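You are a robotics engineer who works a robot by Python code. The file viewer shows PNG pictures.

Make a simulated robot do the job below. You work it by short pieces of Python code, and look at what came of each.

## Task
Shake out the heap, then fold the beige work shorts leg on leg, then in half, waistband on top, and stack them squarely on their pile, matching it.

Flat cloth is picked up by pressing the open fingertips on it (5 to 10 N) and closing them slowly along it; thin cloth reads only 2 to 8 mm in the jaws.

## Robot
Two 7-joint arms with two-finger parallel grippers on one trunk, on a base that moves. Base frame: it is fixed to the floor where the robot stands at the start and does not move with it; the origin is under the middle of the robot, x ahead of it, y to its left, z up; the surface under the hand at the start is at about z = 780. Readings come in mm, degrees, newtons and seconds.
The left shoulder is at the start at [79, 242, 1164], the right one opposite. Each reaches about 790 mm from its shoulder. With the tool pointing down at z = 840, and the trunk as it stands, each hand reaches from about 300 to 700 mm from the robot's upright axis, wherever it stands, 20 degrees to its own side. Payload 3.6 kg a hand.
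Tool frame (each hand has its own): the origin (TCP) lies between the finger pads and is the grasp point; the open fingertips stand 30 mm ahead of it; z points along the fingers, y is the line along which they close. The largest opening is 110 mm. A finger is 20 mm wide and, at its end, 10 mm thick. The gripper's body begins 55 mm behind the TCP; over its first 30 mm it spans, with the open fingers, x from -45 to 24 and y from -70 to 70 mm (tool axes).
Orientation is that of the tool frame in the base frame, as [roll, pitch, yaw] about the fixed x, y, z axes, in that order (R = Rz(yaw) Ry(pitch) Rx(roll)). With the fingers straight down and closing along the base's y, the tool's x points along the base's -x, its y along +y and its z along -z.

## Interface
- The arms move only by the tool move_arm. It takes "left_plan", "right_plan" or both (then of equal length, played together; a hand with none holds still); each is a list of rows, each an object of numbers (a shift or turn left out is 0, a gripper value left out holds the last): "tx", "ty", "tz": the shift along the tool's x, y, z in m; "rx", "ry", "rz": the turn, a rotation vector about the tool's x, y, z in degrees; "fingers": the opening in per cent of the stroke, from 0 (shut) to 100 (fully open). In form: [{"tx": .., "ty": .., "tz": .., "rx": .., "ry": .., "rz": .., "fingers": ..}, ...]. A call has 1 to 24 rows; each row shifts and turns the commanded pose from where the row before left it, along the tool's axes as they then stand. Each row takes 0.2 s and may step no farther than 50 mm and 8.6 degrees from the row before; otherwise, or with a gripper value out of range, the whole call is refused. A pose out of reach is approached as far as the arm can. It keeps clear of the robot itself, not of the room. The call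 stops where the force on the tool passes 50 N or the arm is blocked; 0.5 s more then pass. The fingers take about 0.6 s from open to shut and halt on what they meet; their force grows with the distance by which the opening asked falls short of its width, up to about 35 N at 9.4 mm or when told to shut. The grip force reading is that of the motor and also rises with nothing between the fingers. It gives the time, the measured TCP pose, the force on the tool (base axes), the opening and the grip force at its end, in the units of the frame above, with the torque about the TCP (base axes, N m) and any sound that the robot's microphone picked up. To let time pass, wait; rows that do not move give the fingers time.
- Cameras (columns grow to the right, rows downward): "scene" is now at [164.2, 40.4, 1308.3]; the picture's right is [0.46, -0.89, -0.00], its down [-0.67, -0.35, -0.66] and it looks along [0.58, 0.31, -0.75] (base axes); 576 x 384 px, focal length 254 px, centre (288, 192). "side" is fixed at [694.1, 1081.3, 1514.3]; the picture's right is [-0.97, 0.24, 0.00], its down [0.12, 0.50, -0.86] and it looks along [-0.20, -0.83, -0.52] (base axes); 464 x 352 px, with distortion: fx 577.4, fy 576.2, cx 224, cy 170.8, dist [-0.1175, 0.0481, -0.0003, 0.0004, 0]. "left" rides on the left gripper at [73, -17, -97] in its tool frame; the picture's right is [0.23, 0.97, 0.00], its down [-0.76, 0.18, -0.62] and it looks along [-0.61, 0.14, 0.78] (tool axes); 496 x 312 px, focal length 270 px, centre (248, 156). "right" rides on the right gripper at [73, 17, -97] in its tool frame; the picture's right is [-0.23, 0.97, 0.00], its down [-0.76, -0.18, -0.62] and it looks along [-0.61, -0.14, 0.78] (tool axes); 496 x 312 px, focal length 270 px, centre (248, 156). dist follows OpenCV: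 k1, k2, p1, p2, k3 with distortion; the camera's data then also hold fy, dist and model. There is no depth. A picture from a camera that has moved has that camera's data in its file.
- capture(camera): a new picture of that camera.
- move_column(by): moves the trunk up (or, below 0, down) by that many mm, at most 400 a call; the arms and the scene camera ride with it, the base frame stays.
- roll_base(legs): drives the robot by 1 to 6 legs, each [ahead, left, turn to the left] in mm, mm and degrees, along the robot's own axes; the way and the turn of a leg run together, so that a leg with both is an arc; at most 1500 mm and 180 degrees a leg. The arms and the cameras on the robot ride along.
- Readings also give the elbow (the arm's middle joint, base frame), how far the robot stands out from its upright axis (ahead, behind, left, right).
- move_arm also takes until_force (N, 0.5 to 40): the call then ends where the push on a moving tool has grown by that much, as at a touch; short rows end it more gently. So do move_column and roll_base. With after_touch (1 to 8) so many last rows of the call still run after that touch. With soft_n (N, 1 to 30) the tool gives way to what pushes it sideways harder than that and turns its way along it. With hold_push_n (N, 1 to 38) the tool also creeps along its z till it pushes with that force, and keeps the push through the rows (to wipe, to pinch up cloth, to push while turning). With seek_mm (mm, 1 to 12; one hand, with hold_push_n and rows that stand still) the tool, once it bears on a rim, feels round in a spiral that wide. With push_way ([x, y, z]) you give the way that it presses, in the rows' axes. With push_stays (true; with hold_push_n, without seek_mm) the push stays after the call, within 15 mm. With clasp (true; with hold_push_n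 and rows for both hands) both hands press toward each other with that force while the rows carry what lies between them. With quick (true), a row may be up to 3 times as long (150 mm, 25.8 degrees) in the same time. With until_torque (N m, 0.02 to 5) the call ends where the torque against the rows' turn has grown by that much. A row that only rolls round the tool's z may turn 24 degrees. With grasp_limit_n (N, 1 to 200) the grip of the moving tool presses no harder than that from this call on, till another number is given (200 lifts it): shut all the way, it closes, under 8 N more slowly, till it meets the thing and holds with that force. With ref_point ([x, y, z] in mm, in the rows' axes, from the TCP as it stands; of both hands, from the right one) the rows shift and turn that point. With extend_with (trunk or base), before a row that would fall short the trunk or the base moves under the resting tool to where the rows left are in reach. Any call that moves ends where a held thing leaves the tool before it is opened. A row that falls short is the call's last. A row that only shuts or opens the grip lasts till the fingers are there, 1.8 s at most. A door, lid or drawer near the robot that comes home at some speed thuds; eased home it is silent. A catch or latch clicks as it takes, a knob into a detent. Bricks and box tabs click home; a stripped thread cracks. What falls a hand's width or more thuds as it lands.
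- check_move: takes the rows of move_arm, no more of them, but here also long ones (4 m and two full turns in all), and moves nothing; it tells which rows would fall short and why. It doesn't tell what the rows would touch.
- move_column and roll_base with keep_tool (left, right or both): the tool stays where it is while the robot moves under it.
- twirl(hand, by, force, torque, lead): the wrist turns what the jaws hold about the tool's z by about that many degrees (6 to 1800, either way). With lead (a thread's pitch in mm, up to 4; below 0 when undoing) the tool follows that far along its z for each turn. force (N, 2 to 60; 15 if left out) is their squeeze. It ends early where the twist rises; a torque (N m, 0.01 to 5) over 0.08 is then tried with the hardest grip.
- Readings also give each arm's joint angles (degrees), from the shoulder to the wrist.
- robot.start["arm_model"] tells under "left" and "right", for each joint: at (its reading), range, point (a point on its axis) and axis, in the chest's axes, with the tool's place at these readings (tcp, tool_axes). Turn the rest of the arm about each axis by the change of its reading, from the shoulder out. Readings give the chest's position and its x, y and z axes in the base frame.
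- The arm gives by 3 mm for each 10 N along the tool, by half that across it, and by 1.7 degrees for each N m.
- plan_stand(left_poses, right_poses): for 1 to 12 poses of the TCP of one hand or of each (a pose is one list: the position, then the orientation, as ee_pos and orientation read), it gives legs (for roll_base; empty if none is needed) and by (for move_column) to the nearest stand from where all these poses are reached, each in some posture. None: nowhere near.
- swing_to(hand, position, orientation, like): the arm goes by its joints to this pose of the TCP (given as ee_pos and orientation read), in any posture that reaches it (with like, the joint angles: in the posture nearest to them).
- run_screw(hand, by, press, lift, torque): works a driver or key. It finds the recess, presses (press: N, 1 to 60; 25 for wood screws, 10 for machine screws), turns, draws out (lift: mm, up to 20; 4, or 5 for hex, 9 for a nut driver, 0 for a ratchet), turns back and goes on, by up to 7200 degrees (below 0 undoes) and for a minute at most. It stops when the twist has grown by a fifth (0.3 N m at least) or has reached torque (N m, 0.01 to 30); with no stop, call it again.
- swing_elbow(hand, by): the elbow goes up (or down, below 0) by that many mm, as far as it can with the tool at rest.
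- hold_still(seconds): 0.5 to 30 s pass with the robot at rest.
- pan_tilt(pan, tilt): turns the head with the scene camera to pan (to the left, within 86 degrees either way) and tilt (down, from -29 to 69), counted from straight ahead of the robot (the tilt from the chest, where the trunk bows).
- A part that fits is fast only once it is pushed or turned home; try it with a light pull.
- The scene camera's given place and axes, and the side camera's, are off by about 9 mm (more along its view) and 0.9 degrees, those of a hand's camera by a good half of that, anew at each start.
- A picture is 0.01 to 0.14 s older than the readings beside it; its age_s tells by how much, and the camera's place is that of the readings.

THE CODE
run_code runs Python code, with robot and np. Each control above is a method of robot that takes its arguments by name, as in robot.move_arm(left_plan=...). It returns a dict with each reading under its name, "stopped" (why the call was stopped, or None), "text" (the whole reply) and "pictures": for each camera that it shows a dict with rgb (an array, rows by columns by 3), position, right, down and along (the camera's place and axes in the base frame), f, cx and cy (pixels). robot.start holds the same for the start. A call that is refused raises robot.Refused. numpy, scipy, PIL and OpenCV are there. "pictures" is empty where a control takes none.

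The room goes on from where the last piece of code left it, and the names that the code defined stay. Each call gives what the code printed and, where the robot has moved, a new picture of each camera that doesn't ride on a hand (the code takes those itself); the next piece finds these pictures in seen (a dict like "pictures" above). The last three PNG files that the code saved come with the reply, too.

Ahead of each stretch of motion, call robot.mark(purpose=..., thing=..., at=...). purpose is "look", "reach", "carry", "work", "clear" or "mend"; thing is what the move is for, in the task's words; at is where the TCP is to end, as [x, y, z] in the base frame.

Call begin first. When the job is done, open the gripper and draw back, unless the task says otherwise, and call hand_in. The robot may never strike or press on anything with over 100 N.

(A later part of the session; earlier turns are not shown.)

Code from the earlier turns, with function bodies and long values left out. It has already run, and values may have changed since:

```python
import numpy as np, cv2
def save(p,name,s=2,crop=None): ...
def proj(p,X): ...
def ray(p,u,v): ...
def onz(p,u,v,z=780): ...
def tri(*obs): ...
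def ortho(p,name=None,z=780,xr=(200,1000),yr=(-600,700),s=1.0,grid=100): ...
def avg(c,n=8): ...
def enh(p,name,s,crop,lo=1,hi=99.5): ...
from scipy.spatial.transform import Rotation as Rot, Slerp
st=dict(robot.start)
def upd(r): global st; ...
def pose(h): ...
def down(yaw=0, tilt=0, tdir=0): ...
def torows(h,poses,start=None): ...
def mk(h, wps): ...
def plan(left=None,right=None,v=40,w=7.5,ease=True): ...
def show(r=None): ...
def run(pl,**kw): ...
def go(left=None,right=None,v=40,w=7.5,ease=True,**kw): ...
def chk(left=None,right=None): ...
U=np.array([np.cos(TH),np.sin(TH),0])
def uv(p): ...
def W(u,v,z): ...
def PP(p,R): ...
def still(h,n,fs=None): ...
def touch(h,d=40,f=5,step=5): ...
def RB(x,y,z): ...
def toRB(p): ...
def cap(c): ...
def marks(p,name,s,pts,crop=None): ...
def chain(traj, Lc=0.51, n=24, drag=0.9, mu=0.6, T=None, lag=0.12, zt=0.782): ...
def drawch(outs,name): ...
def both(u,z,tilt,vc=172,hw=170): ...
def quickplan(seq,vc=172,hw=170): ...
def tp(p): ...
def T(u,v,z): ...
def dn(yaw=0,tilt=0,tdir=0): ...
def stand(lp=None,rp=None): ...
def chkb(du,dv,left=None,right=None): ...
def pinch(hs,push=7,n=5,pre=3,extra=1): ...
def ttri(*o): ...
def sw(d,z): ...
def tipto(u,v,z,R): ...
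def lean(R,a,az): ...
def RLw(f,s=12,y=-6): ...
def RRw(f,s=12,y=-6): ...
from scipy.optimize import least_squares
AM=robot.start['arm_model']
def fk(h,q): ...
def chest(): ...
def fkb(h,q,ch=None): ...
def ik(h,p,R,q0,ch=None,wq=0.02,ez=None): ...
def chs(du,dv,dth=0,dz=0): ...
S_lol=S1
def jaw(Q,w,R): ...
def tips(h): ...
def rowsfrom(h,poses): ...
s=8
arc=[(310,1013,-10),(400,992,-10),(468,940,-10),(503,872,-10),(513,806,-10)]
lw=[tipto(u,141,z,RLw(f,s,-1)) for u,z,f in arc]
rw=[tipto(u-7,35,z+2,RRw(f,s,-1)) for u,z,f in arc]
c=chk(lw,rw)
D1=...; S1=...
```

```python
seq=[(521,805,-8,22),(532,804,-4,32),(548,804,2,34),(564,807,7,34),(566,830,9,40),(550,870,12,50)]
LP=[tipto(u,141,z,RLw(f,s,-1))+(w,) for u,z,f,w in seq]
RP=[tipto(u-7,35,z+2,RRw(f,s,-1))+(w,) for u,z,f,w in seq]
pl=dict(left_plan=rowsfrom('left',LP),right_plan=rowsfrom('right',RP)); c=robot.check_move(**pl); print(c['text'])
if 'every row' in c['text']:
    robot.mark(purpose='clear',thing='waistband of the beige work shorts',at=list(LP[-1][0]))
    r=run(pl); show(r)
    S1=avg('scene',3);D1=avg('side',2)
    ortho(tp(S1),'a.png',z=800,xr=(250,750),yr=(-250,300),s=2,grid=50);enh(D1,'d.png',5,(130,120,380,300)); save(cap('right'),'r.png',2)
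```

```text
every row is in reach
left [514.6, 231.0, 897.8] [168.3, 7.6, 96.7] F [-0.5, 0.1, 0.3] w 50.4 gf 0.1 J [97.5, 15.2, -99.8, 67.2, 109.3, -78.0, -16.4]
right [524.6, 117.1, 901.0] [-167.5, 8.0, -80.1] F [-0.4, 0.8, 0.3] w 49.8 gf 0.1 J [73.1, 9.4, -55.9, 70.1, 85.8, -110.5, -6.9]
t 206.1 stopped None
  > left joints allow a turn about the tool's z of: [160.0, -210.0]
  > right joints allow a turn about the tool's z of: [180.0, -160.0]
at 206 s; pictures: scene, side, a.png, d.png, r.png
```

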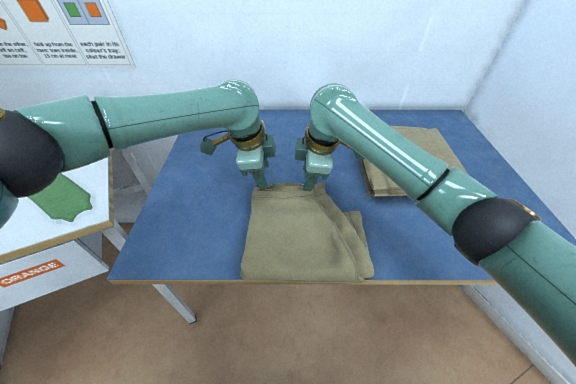

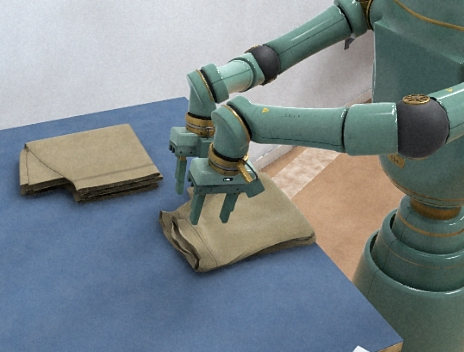

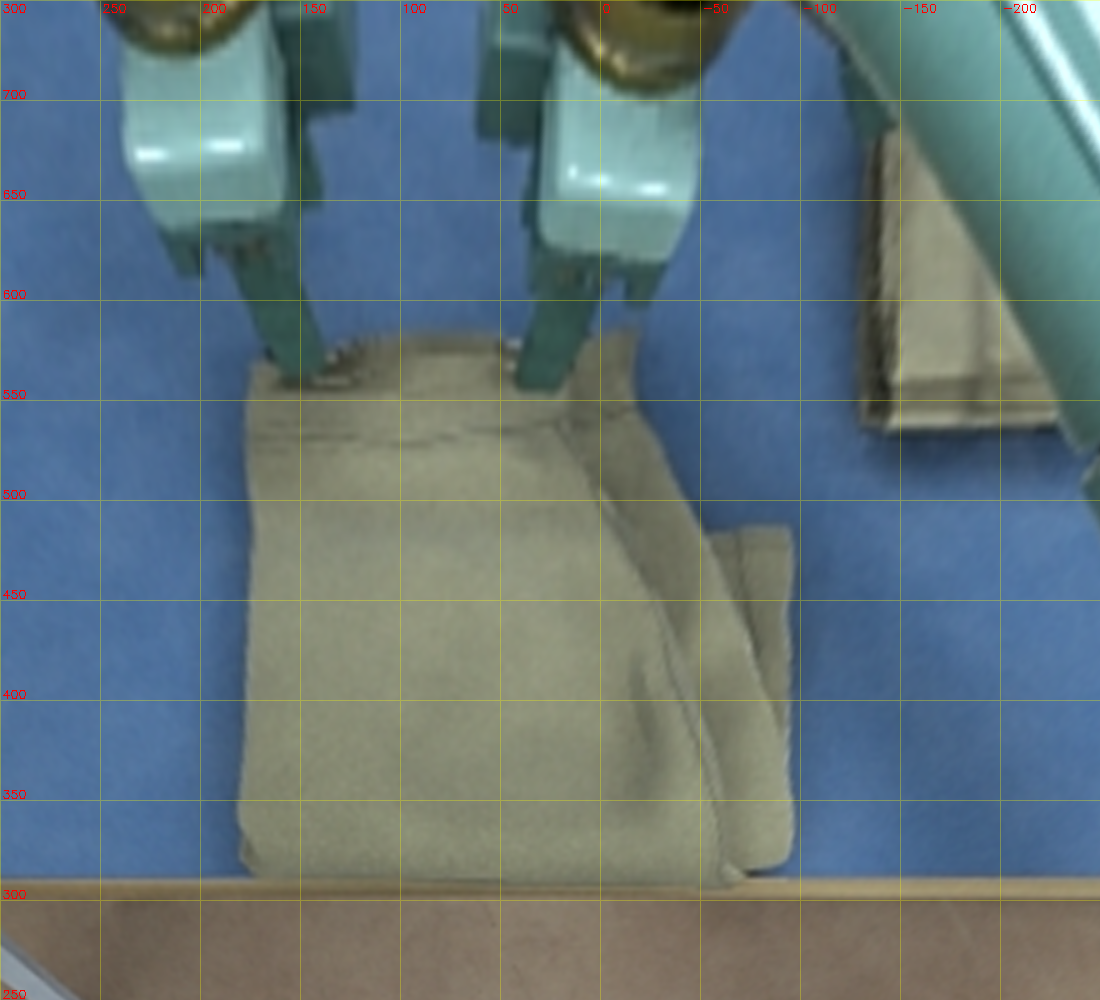

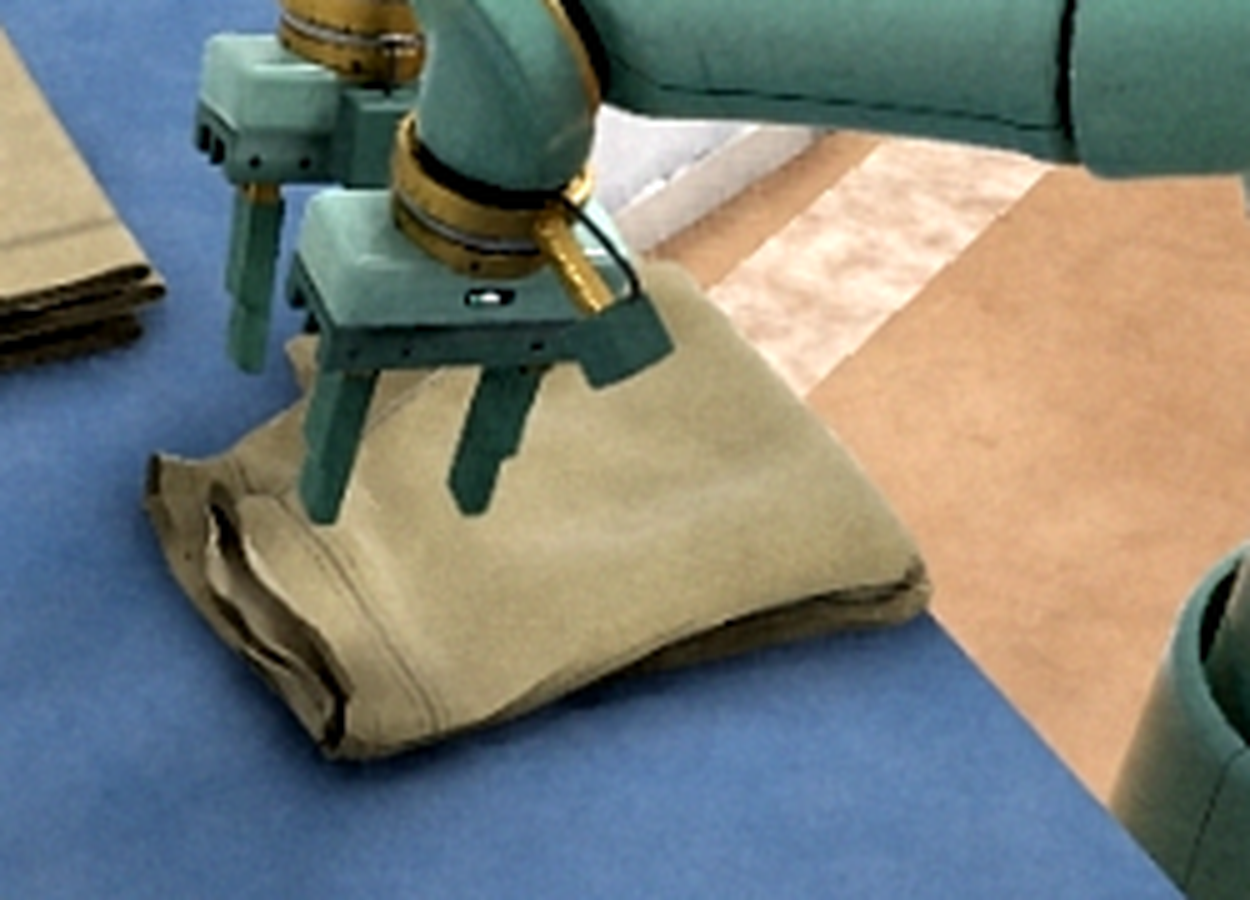

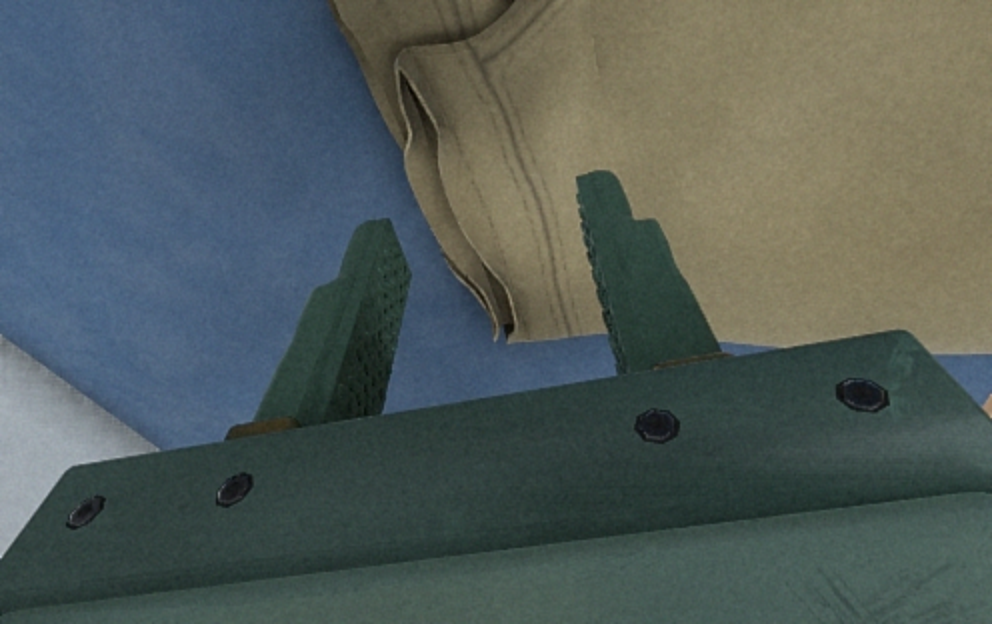

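```python
enh(S_lol,'a.png',5,(440,230,576,384))
print([uv(onz(S_lol,a,b,0)) for a,b in[(490,295),(530,332),(570,368)]])
print('table far right',uv(onz(S_lol,463,110,780)))
enh(S_lol,'b.png',8,(350,115,490,210)); enh(D1,'c.png',8,(10,115,175,215))
```

```text
[array([ 572.7, -938.1,    0. ]), array([  404.9, -1033.1,     0. ]), array([  267.6, -1115.3,     0. ])]
table far right [ 998.5 -599.2  780. ]
at 206 s; pictures: a.png, b.png, c.png
```

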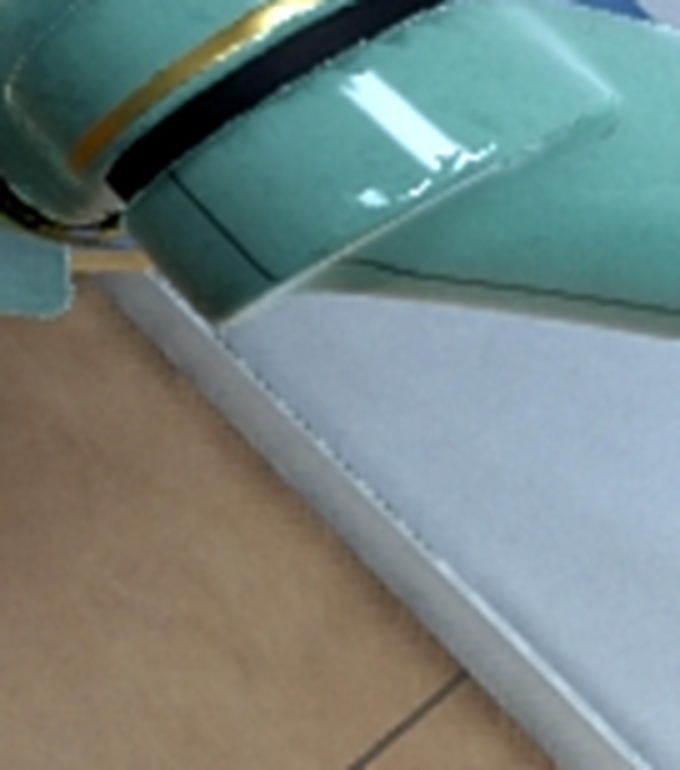

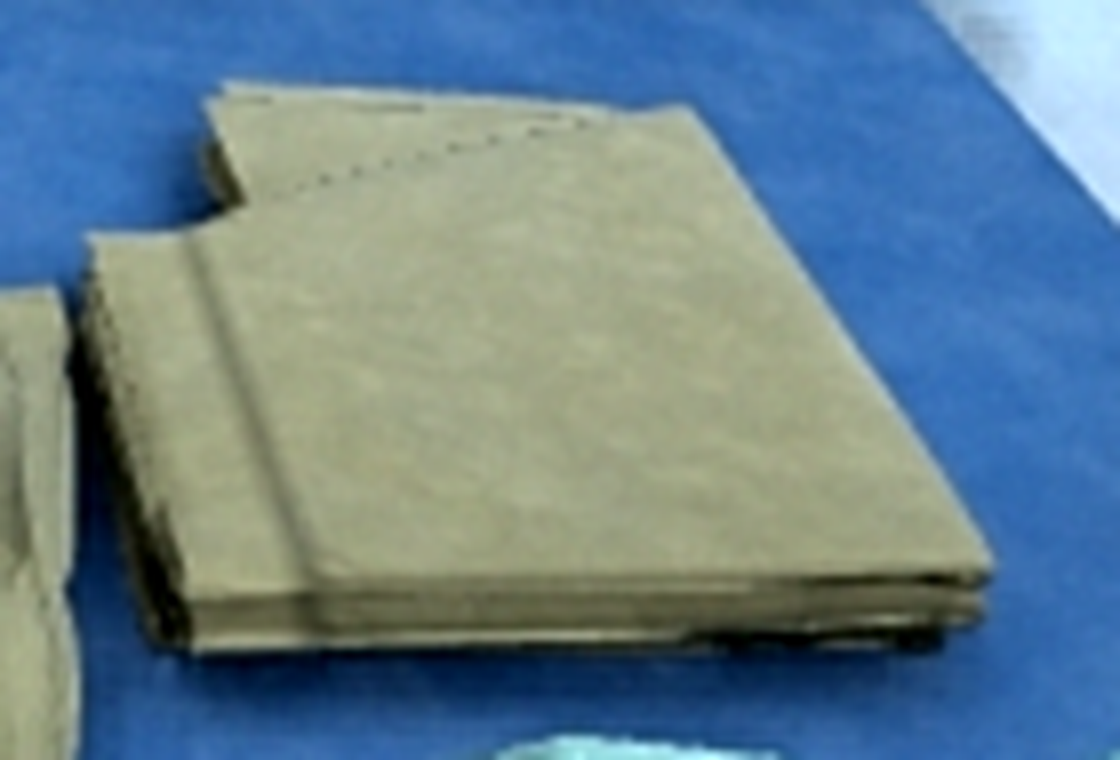

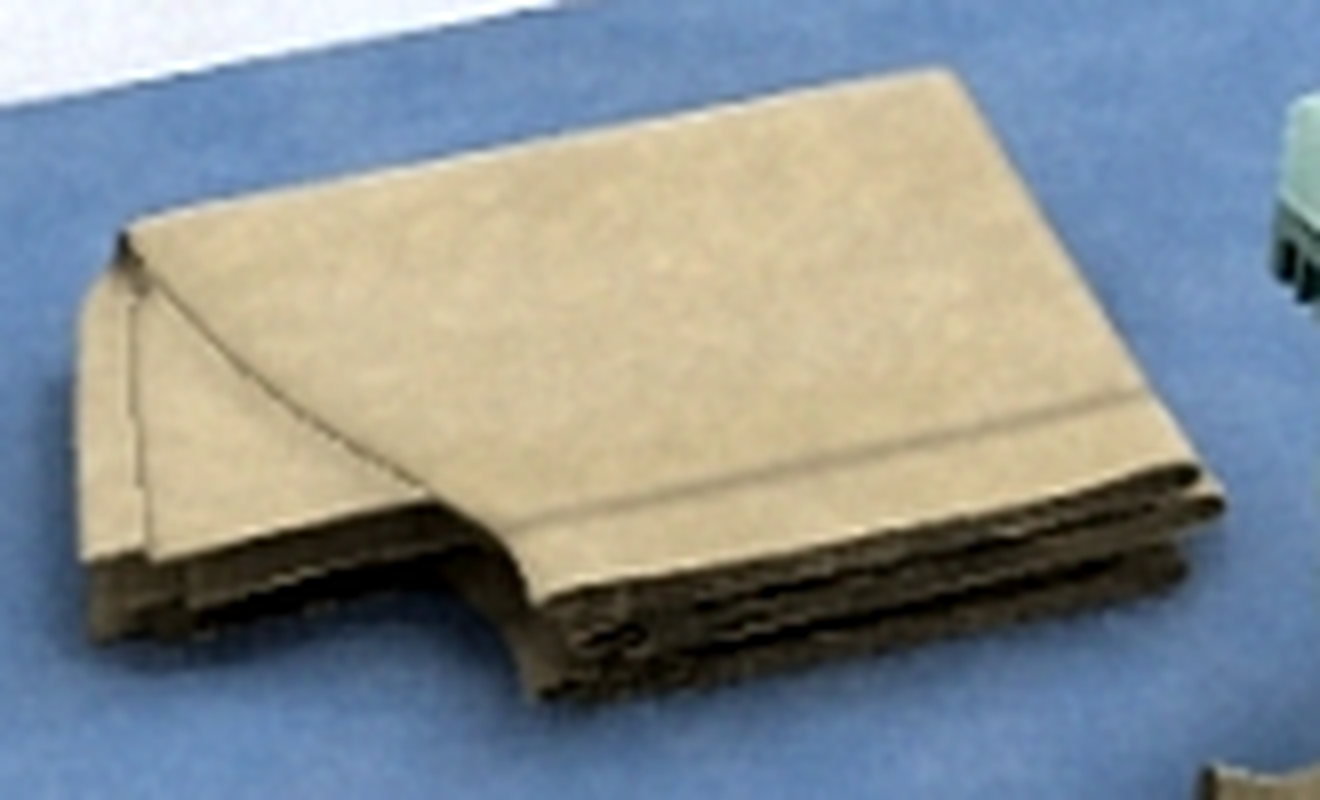

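```python
S=cap('scene'); D=cap('side')
save(S,'S.png',2); save(D,'D.png',2)
print({k:v for k,v in st.items() if k not in('pictures','text')})
```

```text
{'stopped': None, 'time': 206.1, 'left_ee_pos': [514.6, 231.0, 897.8], 'left_orientation': [168.3, 7.6, 96.7], 'left_force': [-0.5, 0.1, 0.3], 'left_wrist_torque': [0.0, -0.07, 0.01], 'left_width': 50.4, 'left_finger_force': 0.1, 'left_joint angles': [97.5, 15.2, -99.8, 67.2, 109.3, -78.0, -16.4], 'left_elbow': [243.9, 421.1, 1134.9], 'right_ee_pos': [524.6, 117.1, 901.0], 'right_orientation': [-167.5, 8.0, -80.1], 'right_force': [-0.4, 0.8, 0.3], 'right_wrist_torque': [-0.1, -0.04, -0.03], 'right_width': 49.8, 'right_finger_force': 0.1, 'right_joint angles': [73.1, 9.4, -55.9, 70.1, 85.8, -110.5, -6.9], 'right_elbow': [313.0, -139.0, 1026.8], 'trunk travel left (down, up)': [-271.0, 492.0], 'robot x, y, heading': [-91.2, 66.5, 9.5], 'stands out': [670.0, 330.0, 370.0, 350.0], 'chest position': [-30.1, 76.7, 1157.5], 'chest axes': [[0.9713, 0.1602, -0.176], [-0.1627, 0.9867, 0.0], [0.1736, 0.0287, 0.9844]], 'head pan, tilt': [0.0, 47.9], 'arm_model': {'left': {'at': [161.68, 74.03, -133.38, 114.82, 154.43, -124.45, 80.01], 'range': [[-66.0, 170.0], [-23.0, 147.0], [-147.0, 147.0], [2.0, 144.0], [-164.0, 164.0], [-164.0, 164.0], [-172.0, 172.0]], 'point': [[19.4, 173.4, 0.2], [19.4, 241.5, 0.2], [27.4, 331.5, 24.7], [71.7, 535.6, 94.9], [154.2, 504.7, 134.6], [302.0, 390.1, 192.8], [310.6, 390.0, 138.4]], 'axis': [[0.0, -1.0, -0.0002], [-0.9495, -0.0001, 0.3138], [-0.0863, -0.9613, -0.2615], [0.4829, 0.1892, -0.855], [-0.7547, 0.5851, -0.2968], [-0.9207, -0.1498, 0.3605], [-0.1568, 0.0013, 0.9876]], 'slides': [False, False, False, False, False, False, False], 'tcp': [331.8, 389.8, 5.1], 'tool_axes': [[-0.9876, -0.0002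, -0.1568], [0.0, 1.0, -0.0013], [0.1568, -0.0013, -0.9876]]}, 'right': {'at': [120.37, 9.54, -96.21, 99.7, -101.27, 101.08, -123.62], 'range': [[-66.0, 170.0], [-23.0, 147.0], [-147.0, 147.0], [2.0, 144.0], [-164.0, 164.0], [-164.0, 164.0], [-172.0, 172.0]], 'point': [[19.4, -173.9, 0.2], [19.4, -241.9, 0.1], [99.0, -257.5, 46.8], [290.5, -265.1, 155.5], [320.6, -173.4, 161.2], [330.5, 21.4, 142.8], [339.5, 21.6, 88.6]], 'axis': [[0.0, -1.0, -0.0002], [0.506, 0.0002, -0.8626], [0.8506, -0.1657, 0.4989], [-0.4875, 0.1065, 0.8666], [0.0506, 0.9943, -0.0937], [-0.6324, 0.4777, -0.6098], [0.1642, 0.0053, -0.9864]], 'slides': [False, False, False, False, False, False, False], 'tcp': [361.7, 22.4, -44.6], 'tool_axes': [[-0.9864, -0.006, -0.1642], [-0.0068, 1.0, 0.0043], [0.1642, 0.0053, -0.9864]]}}, "left joints allow a turn about the tool's z of": [160.0, -210.0], "right joints allow a turn about the tool's z of": [180.0, -160.0], 'stopped in row 6 (left hand)': "the force on the tool changed by as much as was asked; the commanded pose now lies on the row's line, as far along as the tool got", 'left_mean force': [-0.28, -0.27, 1.0], 'right_mean force': [0.55, 1.25, 0.26], 'left hand out of reach, approached as far as the arm can': 'row 1', 'stopped in row 7 (right hand)': 'the held thing left the tool; the commanded pose is now the measured one', 'stopped in row 6 (right hand)': "the force on the tool changed by as much as was asked; the commanded pose now lies on the row's line, as far along as the tool got"}
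at 206 s; pictures: S.png, D.png
```

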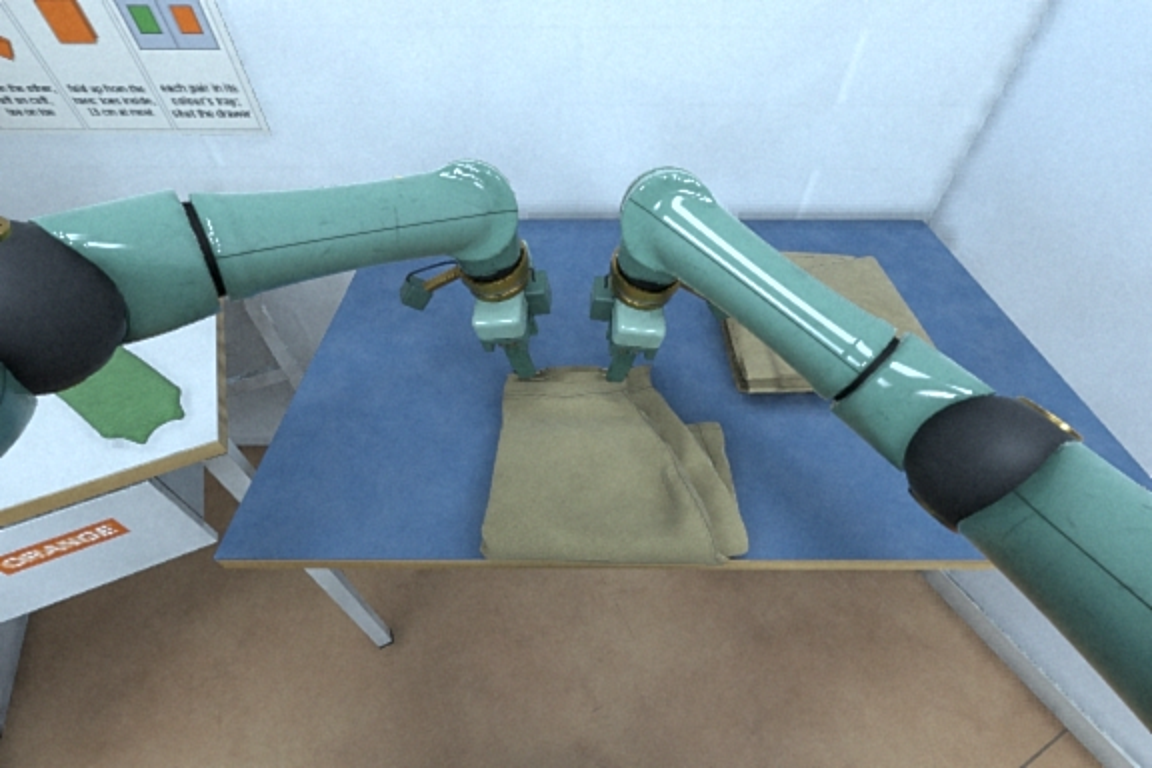

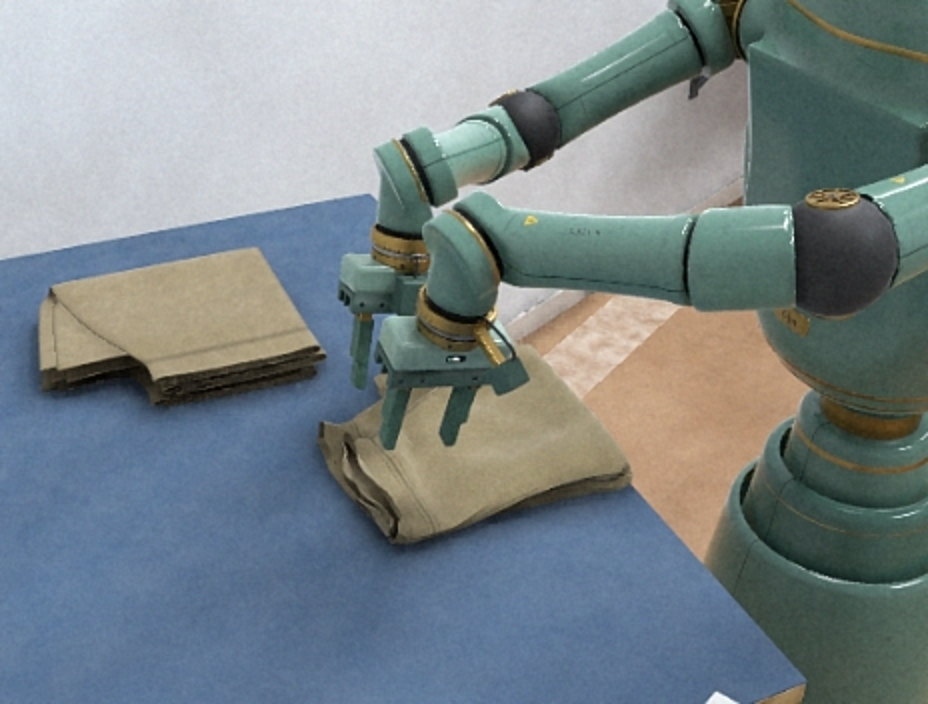

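```python
D=avg('side',4)
o=np.array(st['robot x, y, heading'][:2]+[0])
pts=[]
for z in (500,600,700,780,900,1000):
    for d in (0,100,150,200,250):
        pts.append(o+U*d+[0,0,z])
marks(D,'D.png',3,np.array(pts),crop=(250,0,464,352))
print(proj(D,np.array(pts)).round().reshape(6,5,2))
```

```text
[[[418. 267.]
  [388. 277.]
  [372. 283.]
  [356. 288.]
  [340. 294.]]

 [[425. 238.]
  [394. 248.]
  [378. 253.]
  [361. 258.]
  [344. 263.]]

 [[433. 206.]
  [401. 216.]
  [384. 220.]
  [367. 225.]
  [349. 230.]]

 [[439. 179.]
  [406. 188.]
  [389. 193.]
  [371. 197.]
  [353. 202.]]

 [[448. 136.]
  [415. 143.]
  [397. 148.]
  [378. 152.]
  [360. 156.]]

 [[457.  96.]
  [422. 103.]
  [404. 107.]
  [385. 111.]
  [365. 114.]]]
at 206 s; pictures: D.png
```

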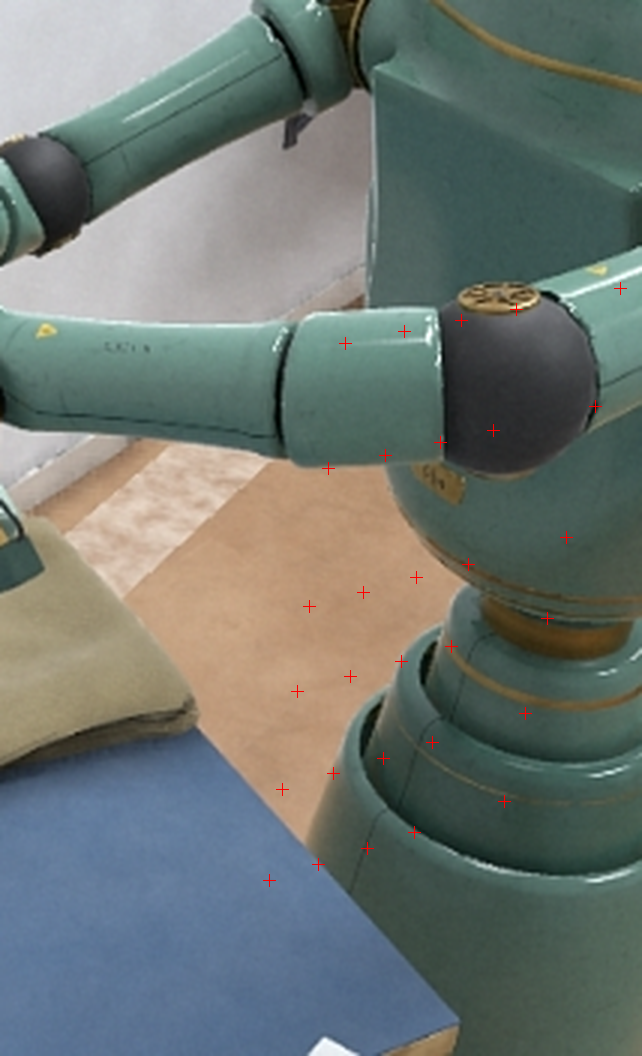

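```python
def chainpts(h,q,ch):
    m=AM[h]; R=np.eye(3); t=np.zeros(3); P=[]
    for i in range(7):
        a=np.array(m['axis'][i]); a=a/np.linalg.norm(a); p=np.array(m['point'][i]); P.append(R@p+t)
        Ri=Rot.from_rotvec(a*np.radians(q[i]-m['at'][i])).as_matrix()
        t=R@(p-Ri@p)+t; R=R@Ri
    P.append(R@np.array(m['tcp'])+t)
    c,C=ch; return np.array([c+C@p for p in P])
def segd(a,b,c,d):
    A=a+np.linspace(0,1,15)[:,None]*(b-a); B=c+np.linspace(0,1,15)[:,None]*(d-c)
    return np.linalg.norm(A[:,None]-B[None],axis=2).min()
b0=uv(np.array(st['robot x, y, heading'][:2]+[0])); print(b0)
path=[(-135,245,45),(-215,160,50),(-300,80,55),(-385,12,60)]
def lay(sl,sr,path=path,ul=578,ur=773):
    return [(tipto(ul,v_,820+h_,RLw(f,sl,90)),tipto(ur,v_,820+h_,RRw(f,sr,90))) for v_,h_,f in path]
for sl,sr in((8,8),(15,-15),(10,-10)):
  for (u0,v0,th) in((120,-330,10),(120,-400,15),(120,-450,25),(120,-500,30),(120,-400,25),(90,-450,25)):
    ch=chs(u0-b0[0],v0-b0[1],th,0)
    ql=np.array([100,20,-100,67,110,-78,60.]); qr=np.array([73,20,-56,70,86,-110,60.]); out=[]
    for (pl_,Rl),(pr_,Rr) in lay(sl,sr):
        ql,el,_=ik('left',pl_,Rl,ql,ch); qr,er,_=ik('right',pr_,Rr,qr,ch)
        A=chainpts('left',ql,ch);B=chainpts('right',qr,ch)
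        dl=np.linalg.norm(A[5]-A[1]); dr=np.linalg.norm(B[5]-B[1])
        cl=min(segd(A[i],A[j],B[k],B[l]) for i,j in((3,5),(5,7)) for k,l in((1,3),(3,5),(5,7)))
        out.append(f'{dl:.0f}/{dr:.0f} e{el:.0f},{er:.0f} c{cl:.0f}')
    print(sl,sr,(u0,v0,th),out)
```

```text
[-79.3  80.4   0. ]
8 8 (120, -330, 10) ['449/603 e0,14 c115', '494/601 e0,9 c80', '535/601 e31,13 c87', '538/601 e96,0 c132']
8 8 (120, -400, 15) ['442/603 e0,22 c133', '476/601 e0,7 c99', '535/601 e8,19 c99', '540/601 e70,11 c134']
8 8 (120, -450, 25) ['469/603 e0,10 c150', '494/601 e0,22 c112', '530/601 e16,37 c117', '530/601 e74,32 c158']
8 8 (120, -500, 30) ['485/603 e0,15 c152', '497/601 e0,21 c127', '538/601 e6,39 c122', '530/601 e61,38 c162']
8 8 (120, -400, 25) ['482/591 e0,0 c165', '514/547 e0,0 c159', '520/535 e45,0 c170', '514/551 e105,0 c167']
8 8 (90, -450, 25) ['500/603 e0,27 c141', '523/601 e0,4 c105', '544/601 e24,18 c116', '535/601 e83,13 c161']
15 -15 (120, -330, 10) ['423/549 e0,0 c159', '472/506 e0,0 c143', '525/497 e24,0 c139', '533/520 e86,0 c175']
15 -15 (120, -400, 15) ['416/563 e0,0 c160', '452/515 e0,0 c160', '523/494 e0,0 c137', '535/506 e60,0 c173']
15 -15 (120, -450, 25) ['442/549 e0,0 c172', '469/494 e0,0 c172', '523/469 e6,0 c162', '525/476 e60,0 c208']
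15 -15 (120, -500, 30) ['456/561 e0,0 c177', '472/500 e0,0 c175', '523/469 e0,0 c165', '528/469 e47,0 c205']
15 -15 (120, -400, 25) ['456/520 e0,0 c177', '488/469 e0,0 c170', '515/456 e34,0 c190', '514/473 e91,0 c215']
15 -15 (90, -450, 25) ['472/574 e0,0 c161', '494/520 e0,0 c164', '540/497 e10,0 c158', '533/503 e70,0 c205']
10 -10 (120, -330, 10) ['442/563 e0,0 c144', '488/523 e0,0 c131', '533/515 e29,0 c136', '535/538 e93,0 c170']
10 -10 (120, -400, 15) ['434/577 e0,0 c145', '469/528 e0,0 c147', '533/509 e6,0 c128', '538/520 e67,0 c168']
10 -10 (120, -450, 25) ['462/563 e0,0 c170', '485/509 e0,0 c165', '528/485 e13,0 c161', '528/491 e70,0 c205']
10 -10 (120, -500, 30) ['476/574 e0,0 c172', '488/515 e0,0 c176', '535/482 e3,0 c160', '530/485 e57,0 c208']
10 -10 (120, -400, 25) ['476/533 e0,0 c165', '506/485 e0,0 c164', '520/469 e42,0 c187', '514/488 e101,0 c205']
10 -10 (90, -450, 25) ['491/586 e0,0 c147', '514/535 e0,0 c150', '544/512 e20,0 c157', '533/520 e80,0 c206']
at 206 s; pictures: none, as the robot has not moved
```

```python
path=[(-135,245,40),(-215,160,42),(-300,80,45),(-385,12,45),(-440,40,40)]
def test(sl,sr,u0,v0,th,dz=0,path=path,verbose=False):
    ch=chs(u0-b0[0],v0-b0[1],th,dz)
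    ql=np.array([100,20,-100,67,110,-78,60.]); qr=np.array([73,20,-56,70,86,-110,60.]); out=[]
    for (pl_,Rl),(pr_,Rr) in lay(sl,sr,path):
        ql,el,_=ik('left',pl_,Rl,ql,ch); qr,er,_=ik('right',pr_,Rr,qr,ch)
        A=chainpts('left',ql,ch);B=chainpts('right',qr,ch)
        dl=np.linalg.norm(A[5]-A[1]); dr=np.linalg.norm(B[5]-B[1])
        cl=min(segd(A[i],A[j],B[k],B[l]) for i,j in((3,5),(5,7)) for k,l in((1,3),(3,5),(5,7)))
        out.append(f'{dl:.0f}/{dr:.0f} e{el:.0f},{er:.0f} c{cl:.0f}')
        if verbose: print('   ',ql,qr,uv(A[3]).round(),uv(B[3]).round())
    print(sl,sr,(u0,v0,th),out)
test(12,-12,120,-450,15,verbose=True)
for u0,v0,th in((120,-450,5),(120,-500,10),(120,-500,20),(120,-550,20),(120,-550,30),(120,-400,0),(120,-450,0)):
    test(12,-12,u0,v0,th)
for v_,h_,f in path[:1]+path[3:4]: pass
L=lay(12,-12,path); stand([a for a,b in L],[b for a,b in L])
```

```text
[ 143.   14. -127.  105.  129. -107.   90.] [ 104.  -21.  -48.   11.   90.  -74. -113.] [ 352.  -83. 1351.] [ 499. -462. 1193.]
    [ 133.   -3. -129.  100.  128. -103.  102.] [  99.  -17.  -43.    2.   95.  -78. -129.] [ 407. -163. 1308.] [ 515. -480. 1170.]
    [ 122.  -22. -132.   85.  131. -104.  108.] [  90.   -7.  -37.    2.  101.  -82. -145.] [ 430. -258. 1241.] [ 543. -529. 1123.]
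    [  76.  -23.  -98.   61.  116. -164.  136.] [  82.    2.  -32.    2.  106.  -85. -158.] [ 416. -274. 1038.] [ 554. -579. 1081.]
    [  77.  -23.  -90.   68.  114. -164.  137.] [  86.    7.  -33.    2.  106.  -97. -152.] [ 419. -273. 1046.] [ 564. -604. 1102.]
12 -12 (120, -450, 15) ['412/603 e0,6 c123', '431/601 e0,32 c100', '482/601 e0,57 c99', '547/601 e2,64 c108', '530/601 e26,76 c97']
12 -12 (120, -450, 5) ['368/600 e0,41 c133', '384/601 e0,0 c118', '445/565 e0,0 c143', '514/553 e0,0 c135', '533/533 e0,0 c136']
12 -12 (120, -500, 10) ['384/601 e0,49 c143', '392/603 e0,3 c113', '438/601 e0,27 c94', '503/601 e0,40 c94', '517/601 e0,56 c76']
12 -12 (120, -500, 20) ['427/603 e0,14 c141', '434/601 e0,28 c111', '479/601 e0,58 c115', '538/601 e0,69 c116', '530/601 e14,83 c100']
12 -12 (120, -550, 20) ['427/603 e0,41 c139', '423/601 e0,5 c119', '459/601 e0,40 c120', '512/601 e0,57 c117', '523/601 e0,74 c105']
12 -12 (120, -550, 30) ['469/603 e0,8 c142', '466/601 e0,37 c123', '497/601 e0,71 c121', '544/601 e3,85 c129', '523/601 e24,101 c124']
12 -12 (120, -400, 0) ['360/599 e0,35 c129', '388/597 e0,0 c117', '456/569 e0,0 c129', '530/563 e0,0 c117', '551/545 e0,0 c112']
12 -12 (120, -450, 0) ['347/594 e0,62 c139', '364/601 e0,16 c112', '423/586 e0,0 c121', '497/574 e0,0 c120', '514/553 e0,0 c122']
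legs: None | by: None
at 206 s; pictures: scene, side
```

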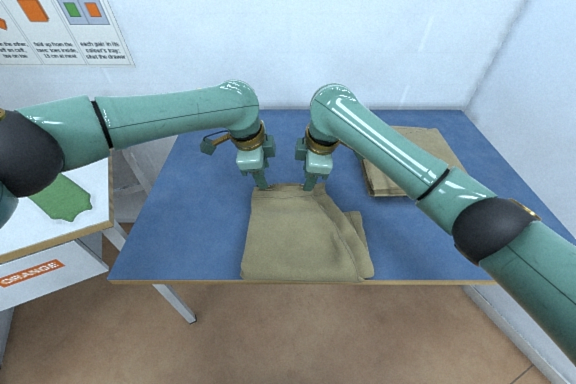

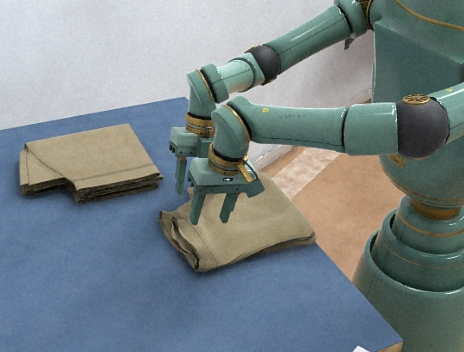

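```python
def ik2(h,p,R,q0,ch,wq=0.02):
    rg=np.array(AM[h]['range'],float).copy(); rg[:,0]+=4; rg[:,1]-=4; rg[3,0]=25
    q0=np.clip(q0,rg[:,0]+1,rg[:,1]-1)
    def f(q):
        a,A,e=fkb(h,q,ch); return np.concatenate([a-p,3*Rot.from_matrix(A@R.as_matrix().T).as_rotvec(degrees=True),wq*(q-q0)])
    s_=least_squares(f,q0,bounds=(rg[:,0],rg[:,1])); return s_.x.round(0),float(np.linalg.norm(s_.fun[:6]))
def test(sl,sr,u0,v0,th,dz=0,path=path,verbose=False,ul=578,ur=773):
    ch=chs(u0-b0[0],v0-b0[1],th,dz)
    ql=np.array([110,20,-100,87,110,-90,80.]); qr=np.array([83,10,-56,60,86,-90,-110.]); out=[]
    for (pl_,Rl),(pr_,Rr) in lay(sl,sr,path,ul,ur):
        ql,el=ik2('left',pl_,Rl,ql,ch); qr,er=ik2('right',pr_,Rr,qr,ch)
        A=chainpts('left',ql,ch);B=chainpts('right',qr,ch)
        dl=np.linalg.norm(A[5]-A[1]); dr=np.linalg.norm(B[5]-B[1])
        cl=min(segd(A[i],A[j],B[k],B[l]) for i,j in((3,5),(5,7)) for k,l in((1,3),(3,5),(5,7)))
        out.append(f'{dl:.0f}/{dr:.0f} e{el:.0f},{er:.0f} c{cl:.0f}')
        if verbose: print('   ',ql,qr,uv(A[3]).round(),uv(B[3]).round())
    print(sl,sr,(u0,v0,th),out)
for u0,v0,th in((120,-350,0),(120,-350,10),(120,-400,5),(120,-400,10),(120,-400,15),(120,-450,10),(120,-450,15),(120,-450,20),(120,-500,20),(120,-500,25),(120,-550,30)):
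    test(12,-12,u0,v0,th)
test(12,-12,120,-450,15,verbose=True)
```

```text
12 -12 (120, -350, 0) ['376/599 e0,15 c121', '416/575 e0,0 c130', '488/553 e0,0 c125', '545/555 e18,0 c125', '533/542 e42,0 c152']
12 -12 (120, -350, 10) ['420/575 e0,0 c148', '456/530 e0,0 c149', '520/512 e4,0 c130', '520/515 e59,0 c178', '509/503 e85,0 c212']
12 -12 (120, -400, 5) ['380/599 e0,19 c129', '408/575 e0,0 c141', '476/547 e0,0 c136', '540/542 e7,0 c129', '528/525 e30,0 c153']
12 -12 (120, -400, 10) ['400/599 e0,3 c133', '431/553 e0,0 c147', '494/525 e0,0 c135', '530/523 e27,0 c143', '517/503 e51,0 c178']
12 -12 (120, -400, 15) ['423/581 e0,0 c153', '452/530 e0,0 c152', '512/503 e0,0 c141', '520/503 e47,0 c184', '506/485 e72,0 c212']
12 -12 (120, -450, 10) ['388/599 e0,26 c139', '408/578 e0,0 c146', '462/542 e0,0 c146', '533/533 e0,0 c133', '525/512 e18,0 c155']
12 -12 (120, -450, 15) ['412/599 e0,10 c138', '431/557 e0,0 c158', '482/523 e0,0 c149', '530/512 e15,0 c149', '515/491 e39,0 c183']
12 -12 (120, -450, 20) ['434/590 e0,0 c152', '449/535 e0,0 c166', '503/500 e0,0 c155', '520/491 e35,0 c180', '503/472 e60,0 c219']
12 -12 (120, -500, 20) ['427/599 e0,18 c148', '434/563 e0,0 c165', '479/523 e0,0 c157', '533/506 e4,0 c151', '515/482 e27,0 c185']
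12 -12 (120, -500, 25) ['449/599 e0,2 c152', '456/540 e0,0 c171', '497/500 e0,0 c161', '523/485 e24,0 c184', '503/463 e48,0 c213']
12 -12 (120, -550, 30) ['469/599 e0,11 c159', '466/551 e0,0 c178', '497/503 e0,0 c171', '528/485 e15,0 c182', '506/459 e38,0 c209']
    [ 139.   17. -122.  105.  129. -114.   94.] [  99.  -16.  -51.   25.   89.  -75. -105.] [ 357.  -66. 1334.] [ 517. -482. 1167.]
    [ 130.    0. -124.  100.  128. -110.  106.] [ 82.   4. -54.  56.  88. -77. -98.] [ 411. -147. 1296.] [ 553. -582. 1073.]
    [ 118.  -19. -128.   85.  129. -111.  112.] [  68.   18.  -51.   71.   87.  -70. -106.] [ 437. -242. 1226.] [ 538. -665. 1008.]
    [  77.  -19.  -97.   68.  113. -160.  134.] [  57.   28.  -47.   75.   91.  -65. -118.] [ 421. -252. 1039.] [ 509. -728.  974.]
    [  77.  -19.  -90.   74.  111. -159.  134.] [  59.   36.  -47.   82.   95.  -73. -113.] [ 423. -252. 1042.] [ 510. -768.  995.]
12 -12 (120, -450, 15) ['412/599 e0,10 c138', '431/557 e0,0 c158', '482/523 e0,0 c149', '530/512 e15,0 c149', '515/491 e39,0 c183']
at 206 s; pictures: none, as the robot has not moved
```

```python
path=[(-160,235,55),(-225,160,50),(-305,80,45),(-385,12,40),(-430,45,28)]
for u0,v0,th in((120,-400,0),(120,-400,5),(120,-450,0),(120,-450,5),(120,-450,10),(120,-500,5),(120,-500,10),(120,-500,15),(120,-550,15),(120,-550,20),(90,-450,5),(90,-500,15)):
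    test(14,-16,u0,v0,th,path=path)
test(14,-16,120,-460,8,path=path,verbose=True)
```

```text
14 -16 (120, -400, 0) ['368/597 e0,0 c119', '400/572 e0,0 c132', '452/553 e0,0 c125', '512/549 e0,0 c120', '503/533 e0,0 c125']
14 -16 (120, -400, 5) ['392/575 e0,0 c132', '420/551 e0,0 c136', '472/533 e0,0 c127', '530/528 e0,0 c111', '523/512 e0,0 c123']
14 -16 (120, -450, 0) ['347/592 e0,26 c133', '372/596 e0,0 c120', '420/574 e0,0 c133', '479/561 e0,0 c130', '469/547 e0,0 c133']
14 -16 (120, -450, 5) ['372/599 e0,4 c125', '392/574 e0,0 c141', '442/551 e0,0 c145', '497/540 e0,0 c136', '488/525 e0,0 c140']
14 -16 (120, -450, 10) ['392/581 e0,0 c141', '416/553 e0,0 c150', '459/530 e0,0 c143', '514/520 e0,0 c130', '506/503 e0,0 c135']
14 -16 (120, -500, 5) ['355/593 e0,33 c136', '372/599 e0,2 c128', '416/574 e0,0 c137', '466/557 e0,0 c144', '456/540 e0,0 c148']
14 -16 (120, -500, 10) ['376/599 e0,10 c131', '396/580 e0,0 c143', '434/551 e0,0 c149', '485/538 e0,0 c147', '472/520 e0,0 c155']
14 -16 (120, -500, 15) ['400/590 e0,0 c142', '416/557 e0,0 c148', '456/530 e0,0 c147', '503/515 e0,0 c141', '491/497 e0,0 c149']
14 -16 (120, -550, 15) ['392/599 e0,20 c136', '400/589 e0,0 c144', '434/555 e0,0 c154', '479/535 e0,0 c151', '466/517 e0,0 c155']
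14 -16 (120, -550, 20) ['416/599 e0,2 c141', '423/567 e0,0 c157', '452/535 e0,0 c160', '497/515 e0,0 c150', '485/497 e0,0 c161']
14 -16 (90, -450, 5) ['400/599 e0,23 c113', '420/599 e0,1 c109', '466/578 e0,0 c116', '517/569 e0,0 c113', '509/553 e0,0 c121']
14 -16 (90, -500, 15) ['431/599 e0,11 c124', '445/583 e0,0 c131', '479/555 e0,0 c136', '528/542 e0,0 c130', '517/525 e0,0 c139']
    [ 145.    9. -136.  113.  130. -114.  105.] [  92.  -19.  -48.   29.   88.  -60. -115.] [ 395. -148. 1359.] [ 502. -527. 1133.]
    [ 135.   -1. -134.  107.  129. -109.  112.] [  80.   -5.  -53.   51.   83.  -64. -106.] [ 435. -198. 1316.] [ 520. -597. 1065.]
    [ 122.  -12. -133.   95.  128. -105.  116.] [  71.    7.  -55.   63.   82.  -65. -108.] [ 462. -254. 1248.] [ 515. -663. 1017.]
    [ 105.  -19. -127.   79.  123. -112.  121.] [  64.   16.  -55.   68.   83.  -65. -114.] [ 469. -292. 1161.] [ 498. -714.  987.]
    [ 108.  -16. -118.   82.  121. -108.  119.] [  71.   21.  -59.   74.   85.  -80. -103.] [ 471. -278. 1181.] [ 514. -738. 1021.]
14 -16 (120, -460, 8) ['380/596 e0,0 c126', '404/567 e0,0 c137', '449/542 e0,0 c135', '500/530 e0,0 c124', '491/515 e0,0 c138']
at 206 s; pictures: none, as the robot has not moved
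```

```python
S=avg('scene',6)
enh(S,'S.png',4,(120,260,360,384))
for px in ((193,322),(188,322),(196,319)): print(uv(onz(S,*px,z=0)))
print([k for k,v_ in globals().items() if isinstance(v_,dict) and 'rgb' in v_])
p0=robot.start['pictures']['scene']; save(p0,'S0.png',2)
save(S_lol,'S1.png',2)
```

```text
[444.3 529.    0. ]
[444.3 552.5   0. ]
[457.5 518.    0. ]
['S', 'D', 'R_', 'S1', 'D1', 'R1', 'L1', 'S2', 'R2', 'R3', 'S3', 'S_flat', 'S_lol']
at 206 s; pictures: S.png, S0.png, S1.png
```

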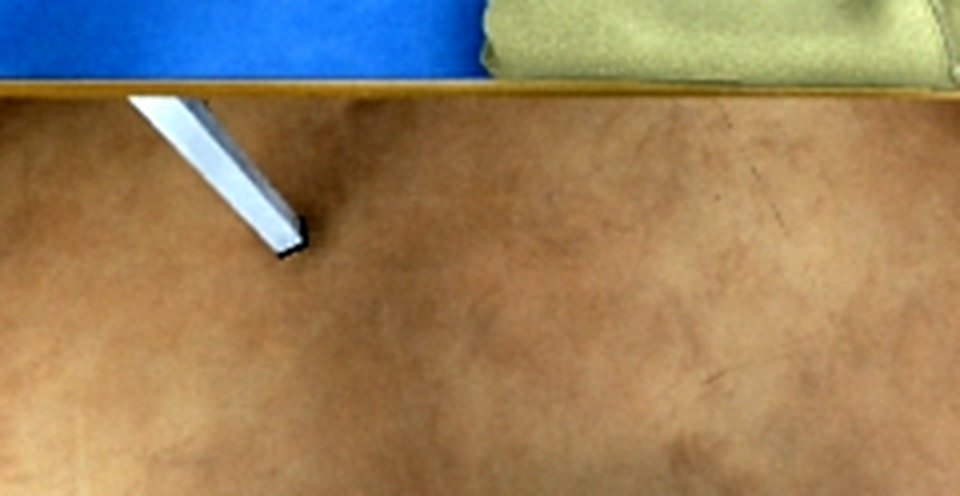

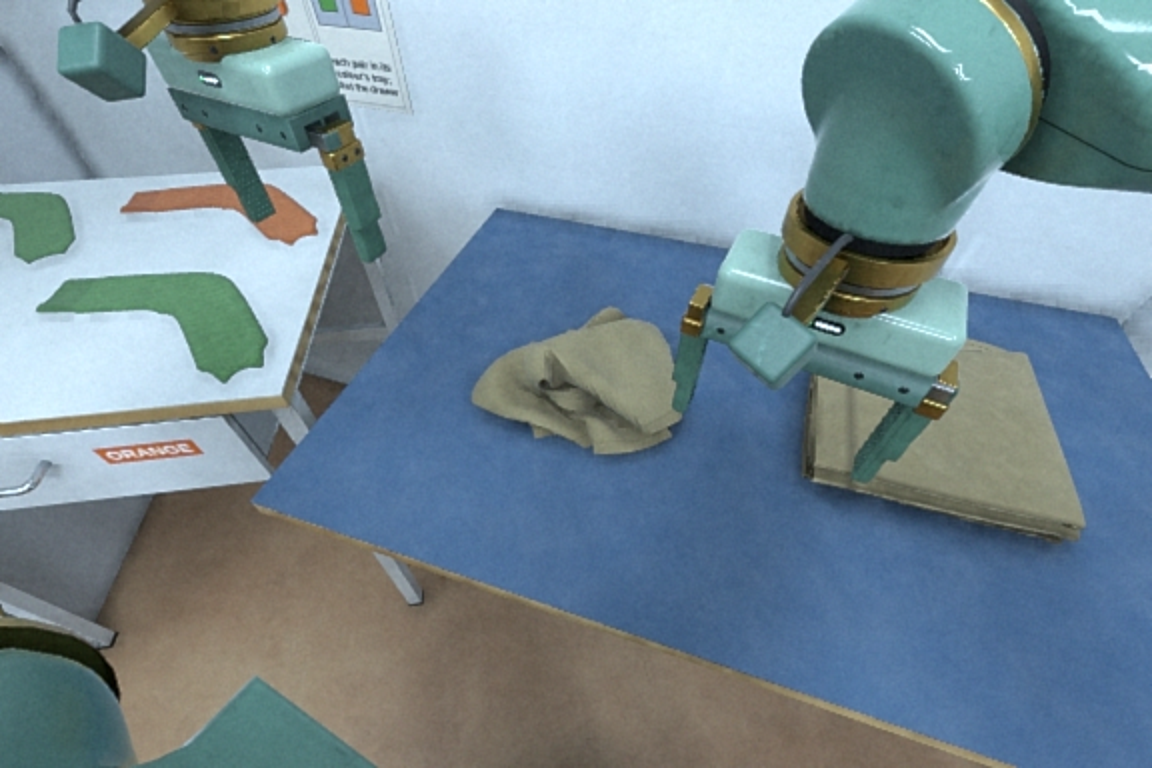

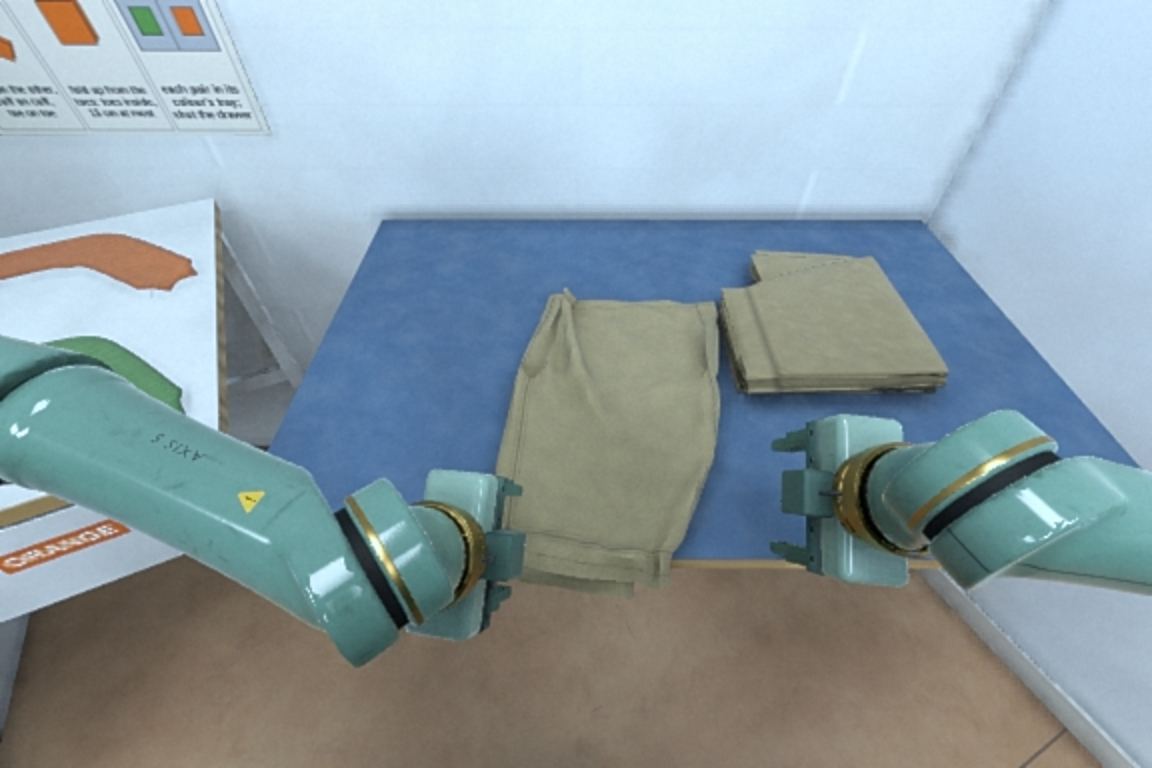

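```python
sl,sr=12,-14
for du in (0,-60):
  for f in (35,42,50):
    print('== du',du,'f',f)
    lw=[jaw((400,150,850),70,RLw(f-8,sl,0))[:2],jaw((360,150,790),70,RLw(f,sl,0))[:2],jaw((334,150,790),15,RLw(f,sl,0))[:2],tipto(380,150,950,RLw(f,sl,0))]
    rw=[jaw((400,-48,850),70,RRw(f-8,sr,0))[:2],jaw((363,-48,790),70,RRw(f,sr,0))[:2],jaw((337,-48,790),15,RRw(f,sr,0))[:2],tipto(380,-48,950,RRw(f,sr,0))]
    chkb(du,0,lw,rw)
```

```text
== du 0 f 35
every row is in reach
== du 0 f 42
every row is in reach
== du 0 f 50
every row is in reach
== du -60 f 35
every row is in reach
== du -60 f 42
every row is in reach
== du -60 f 50
every row is in reach
at 206 s; pictures: scene, side
```

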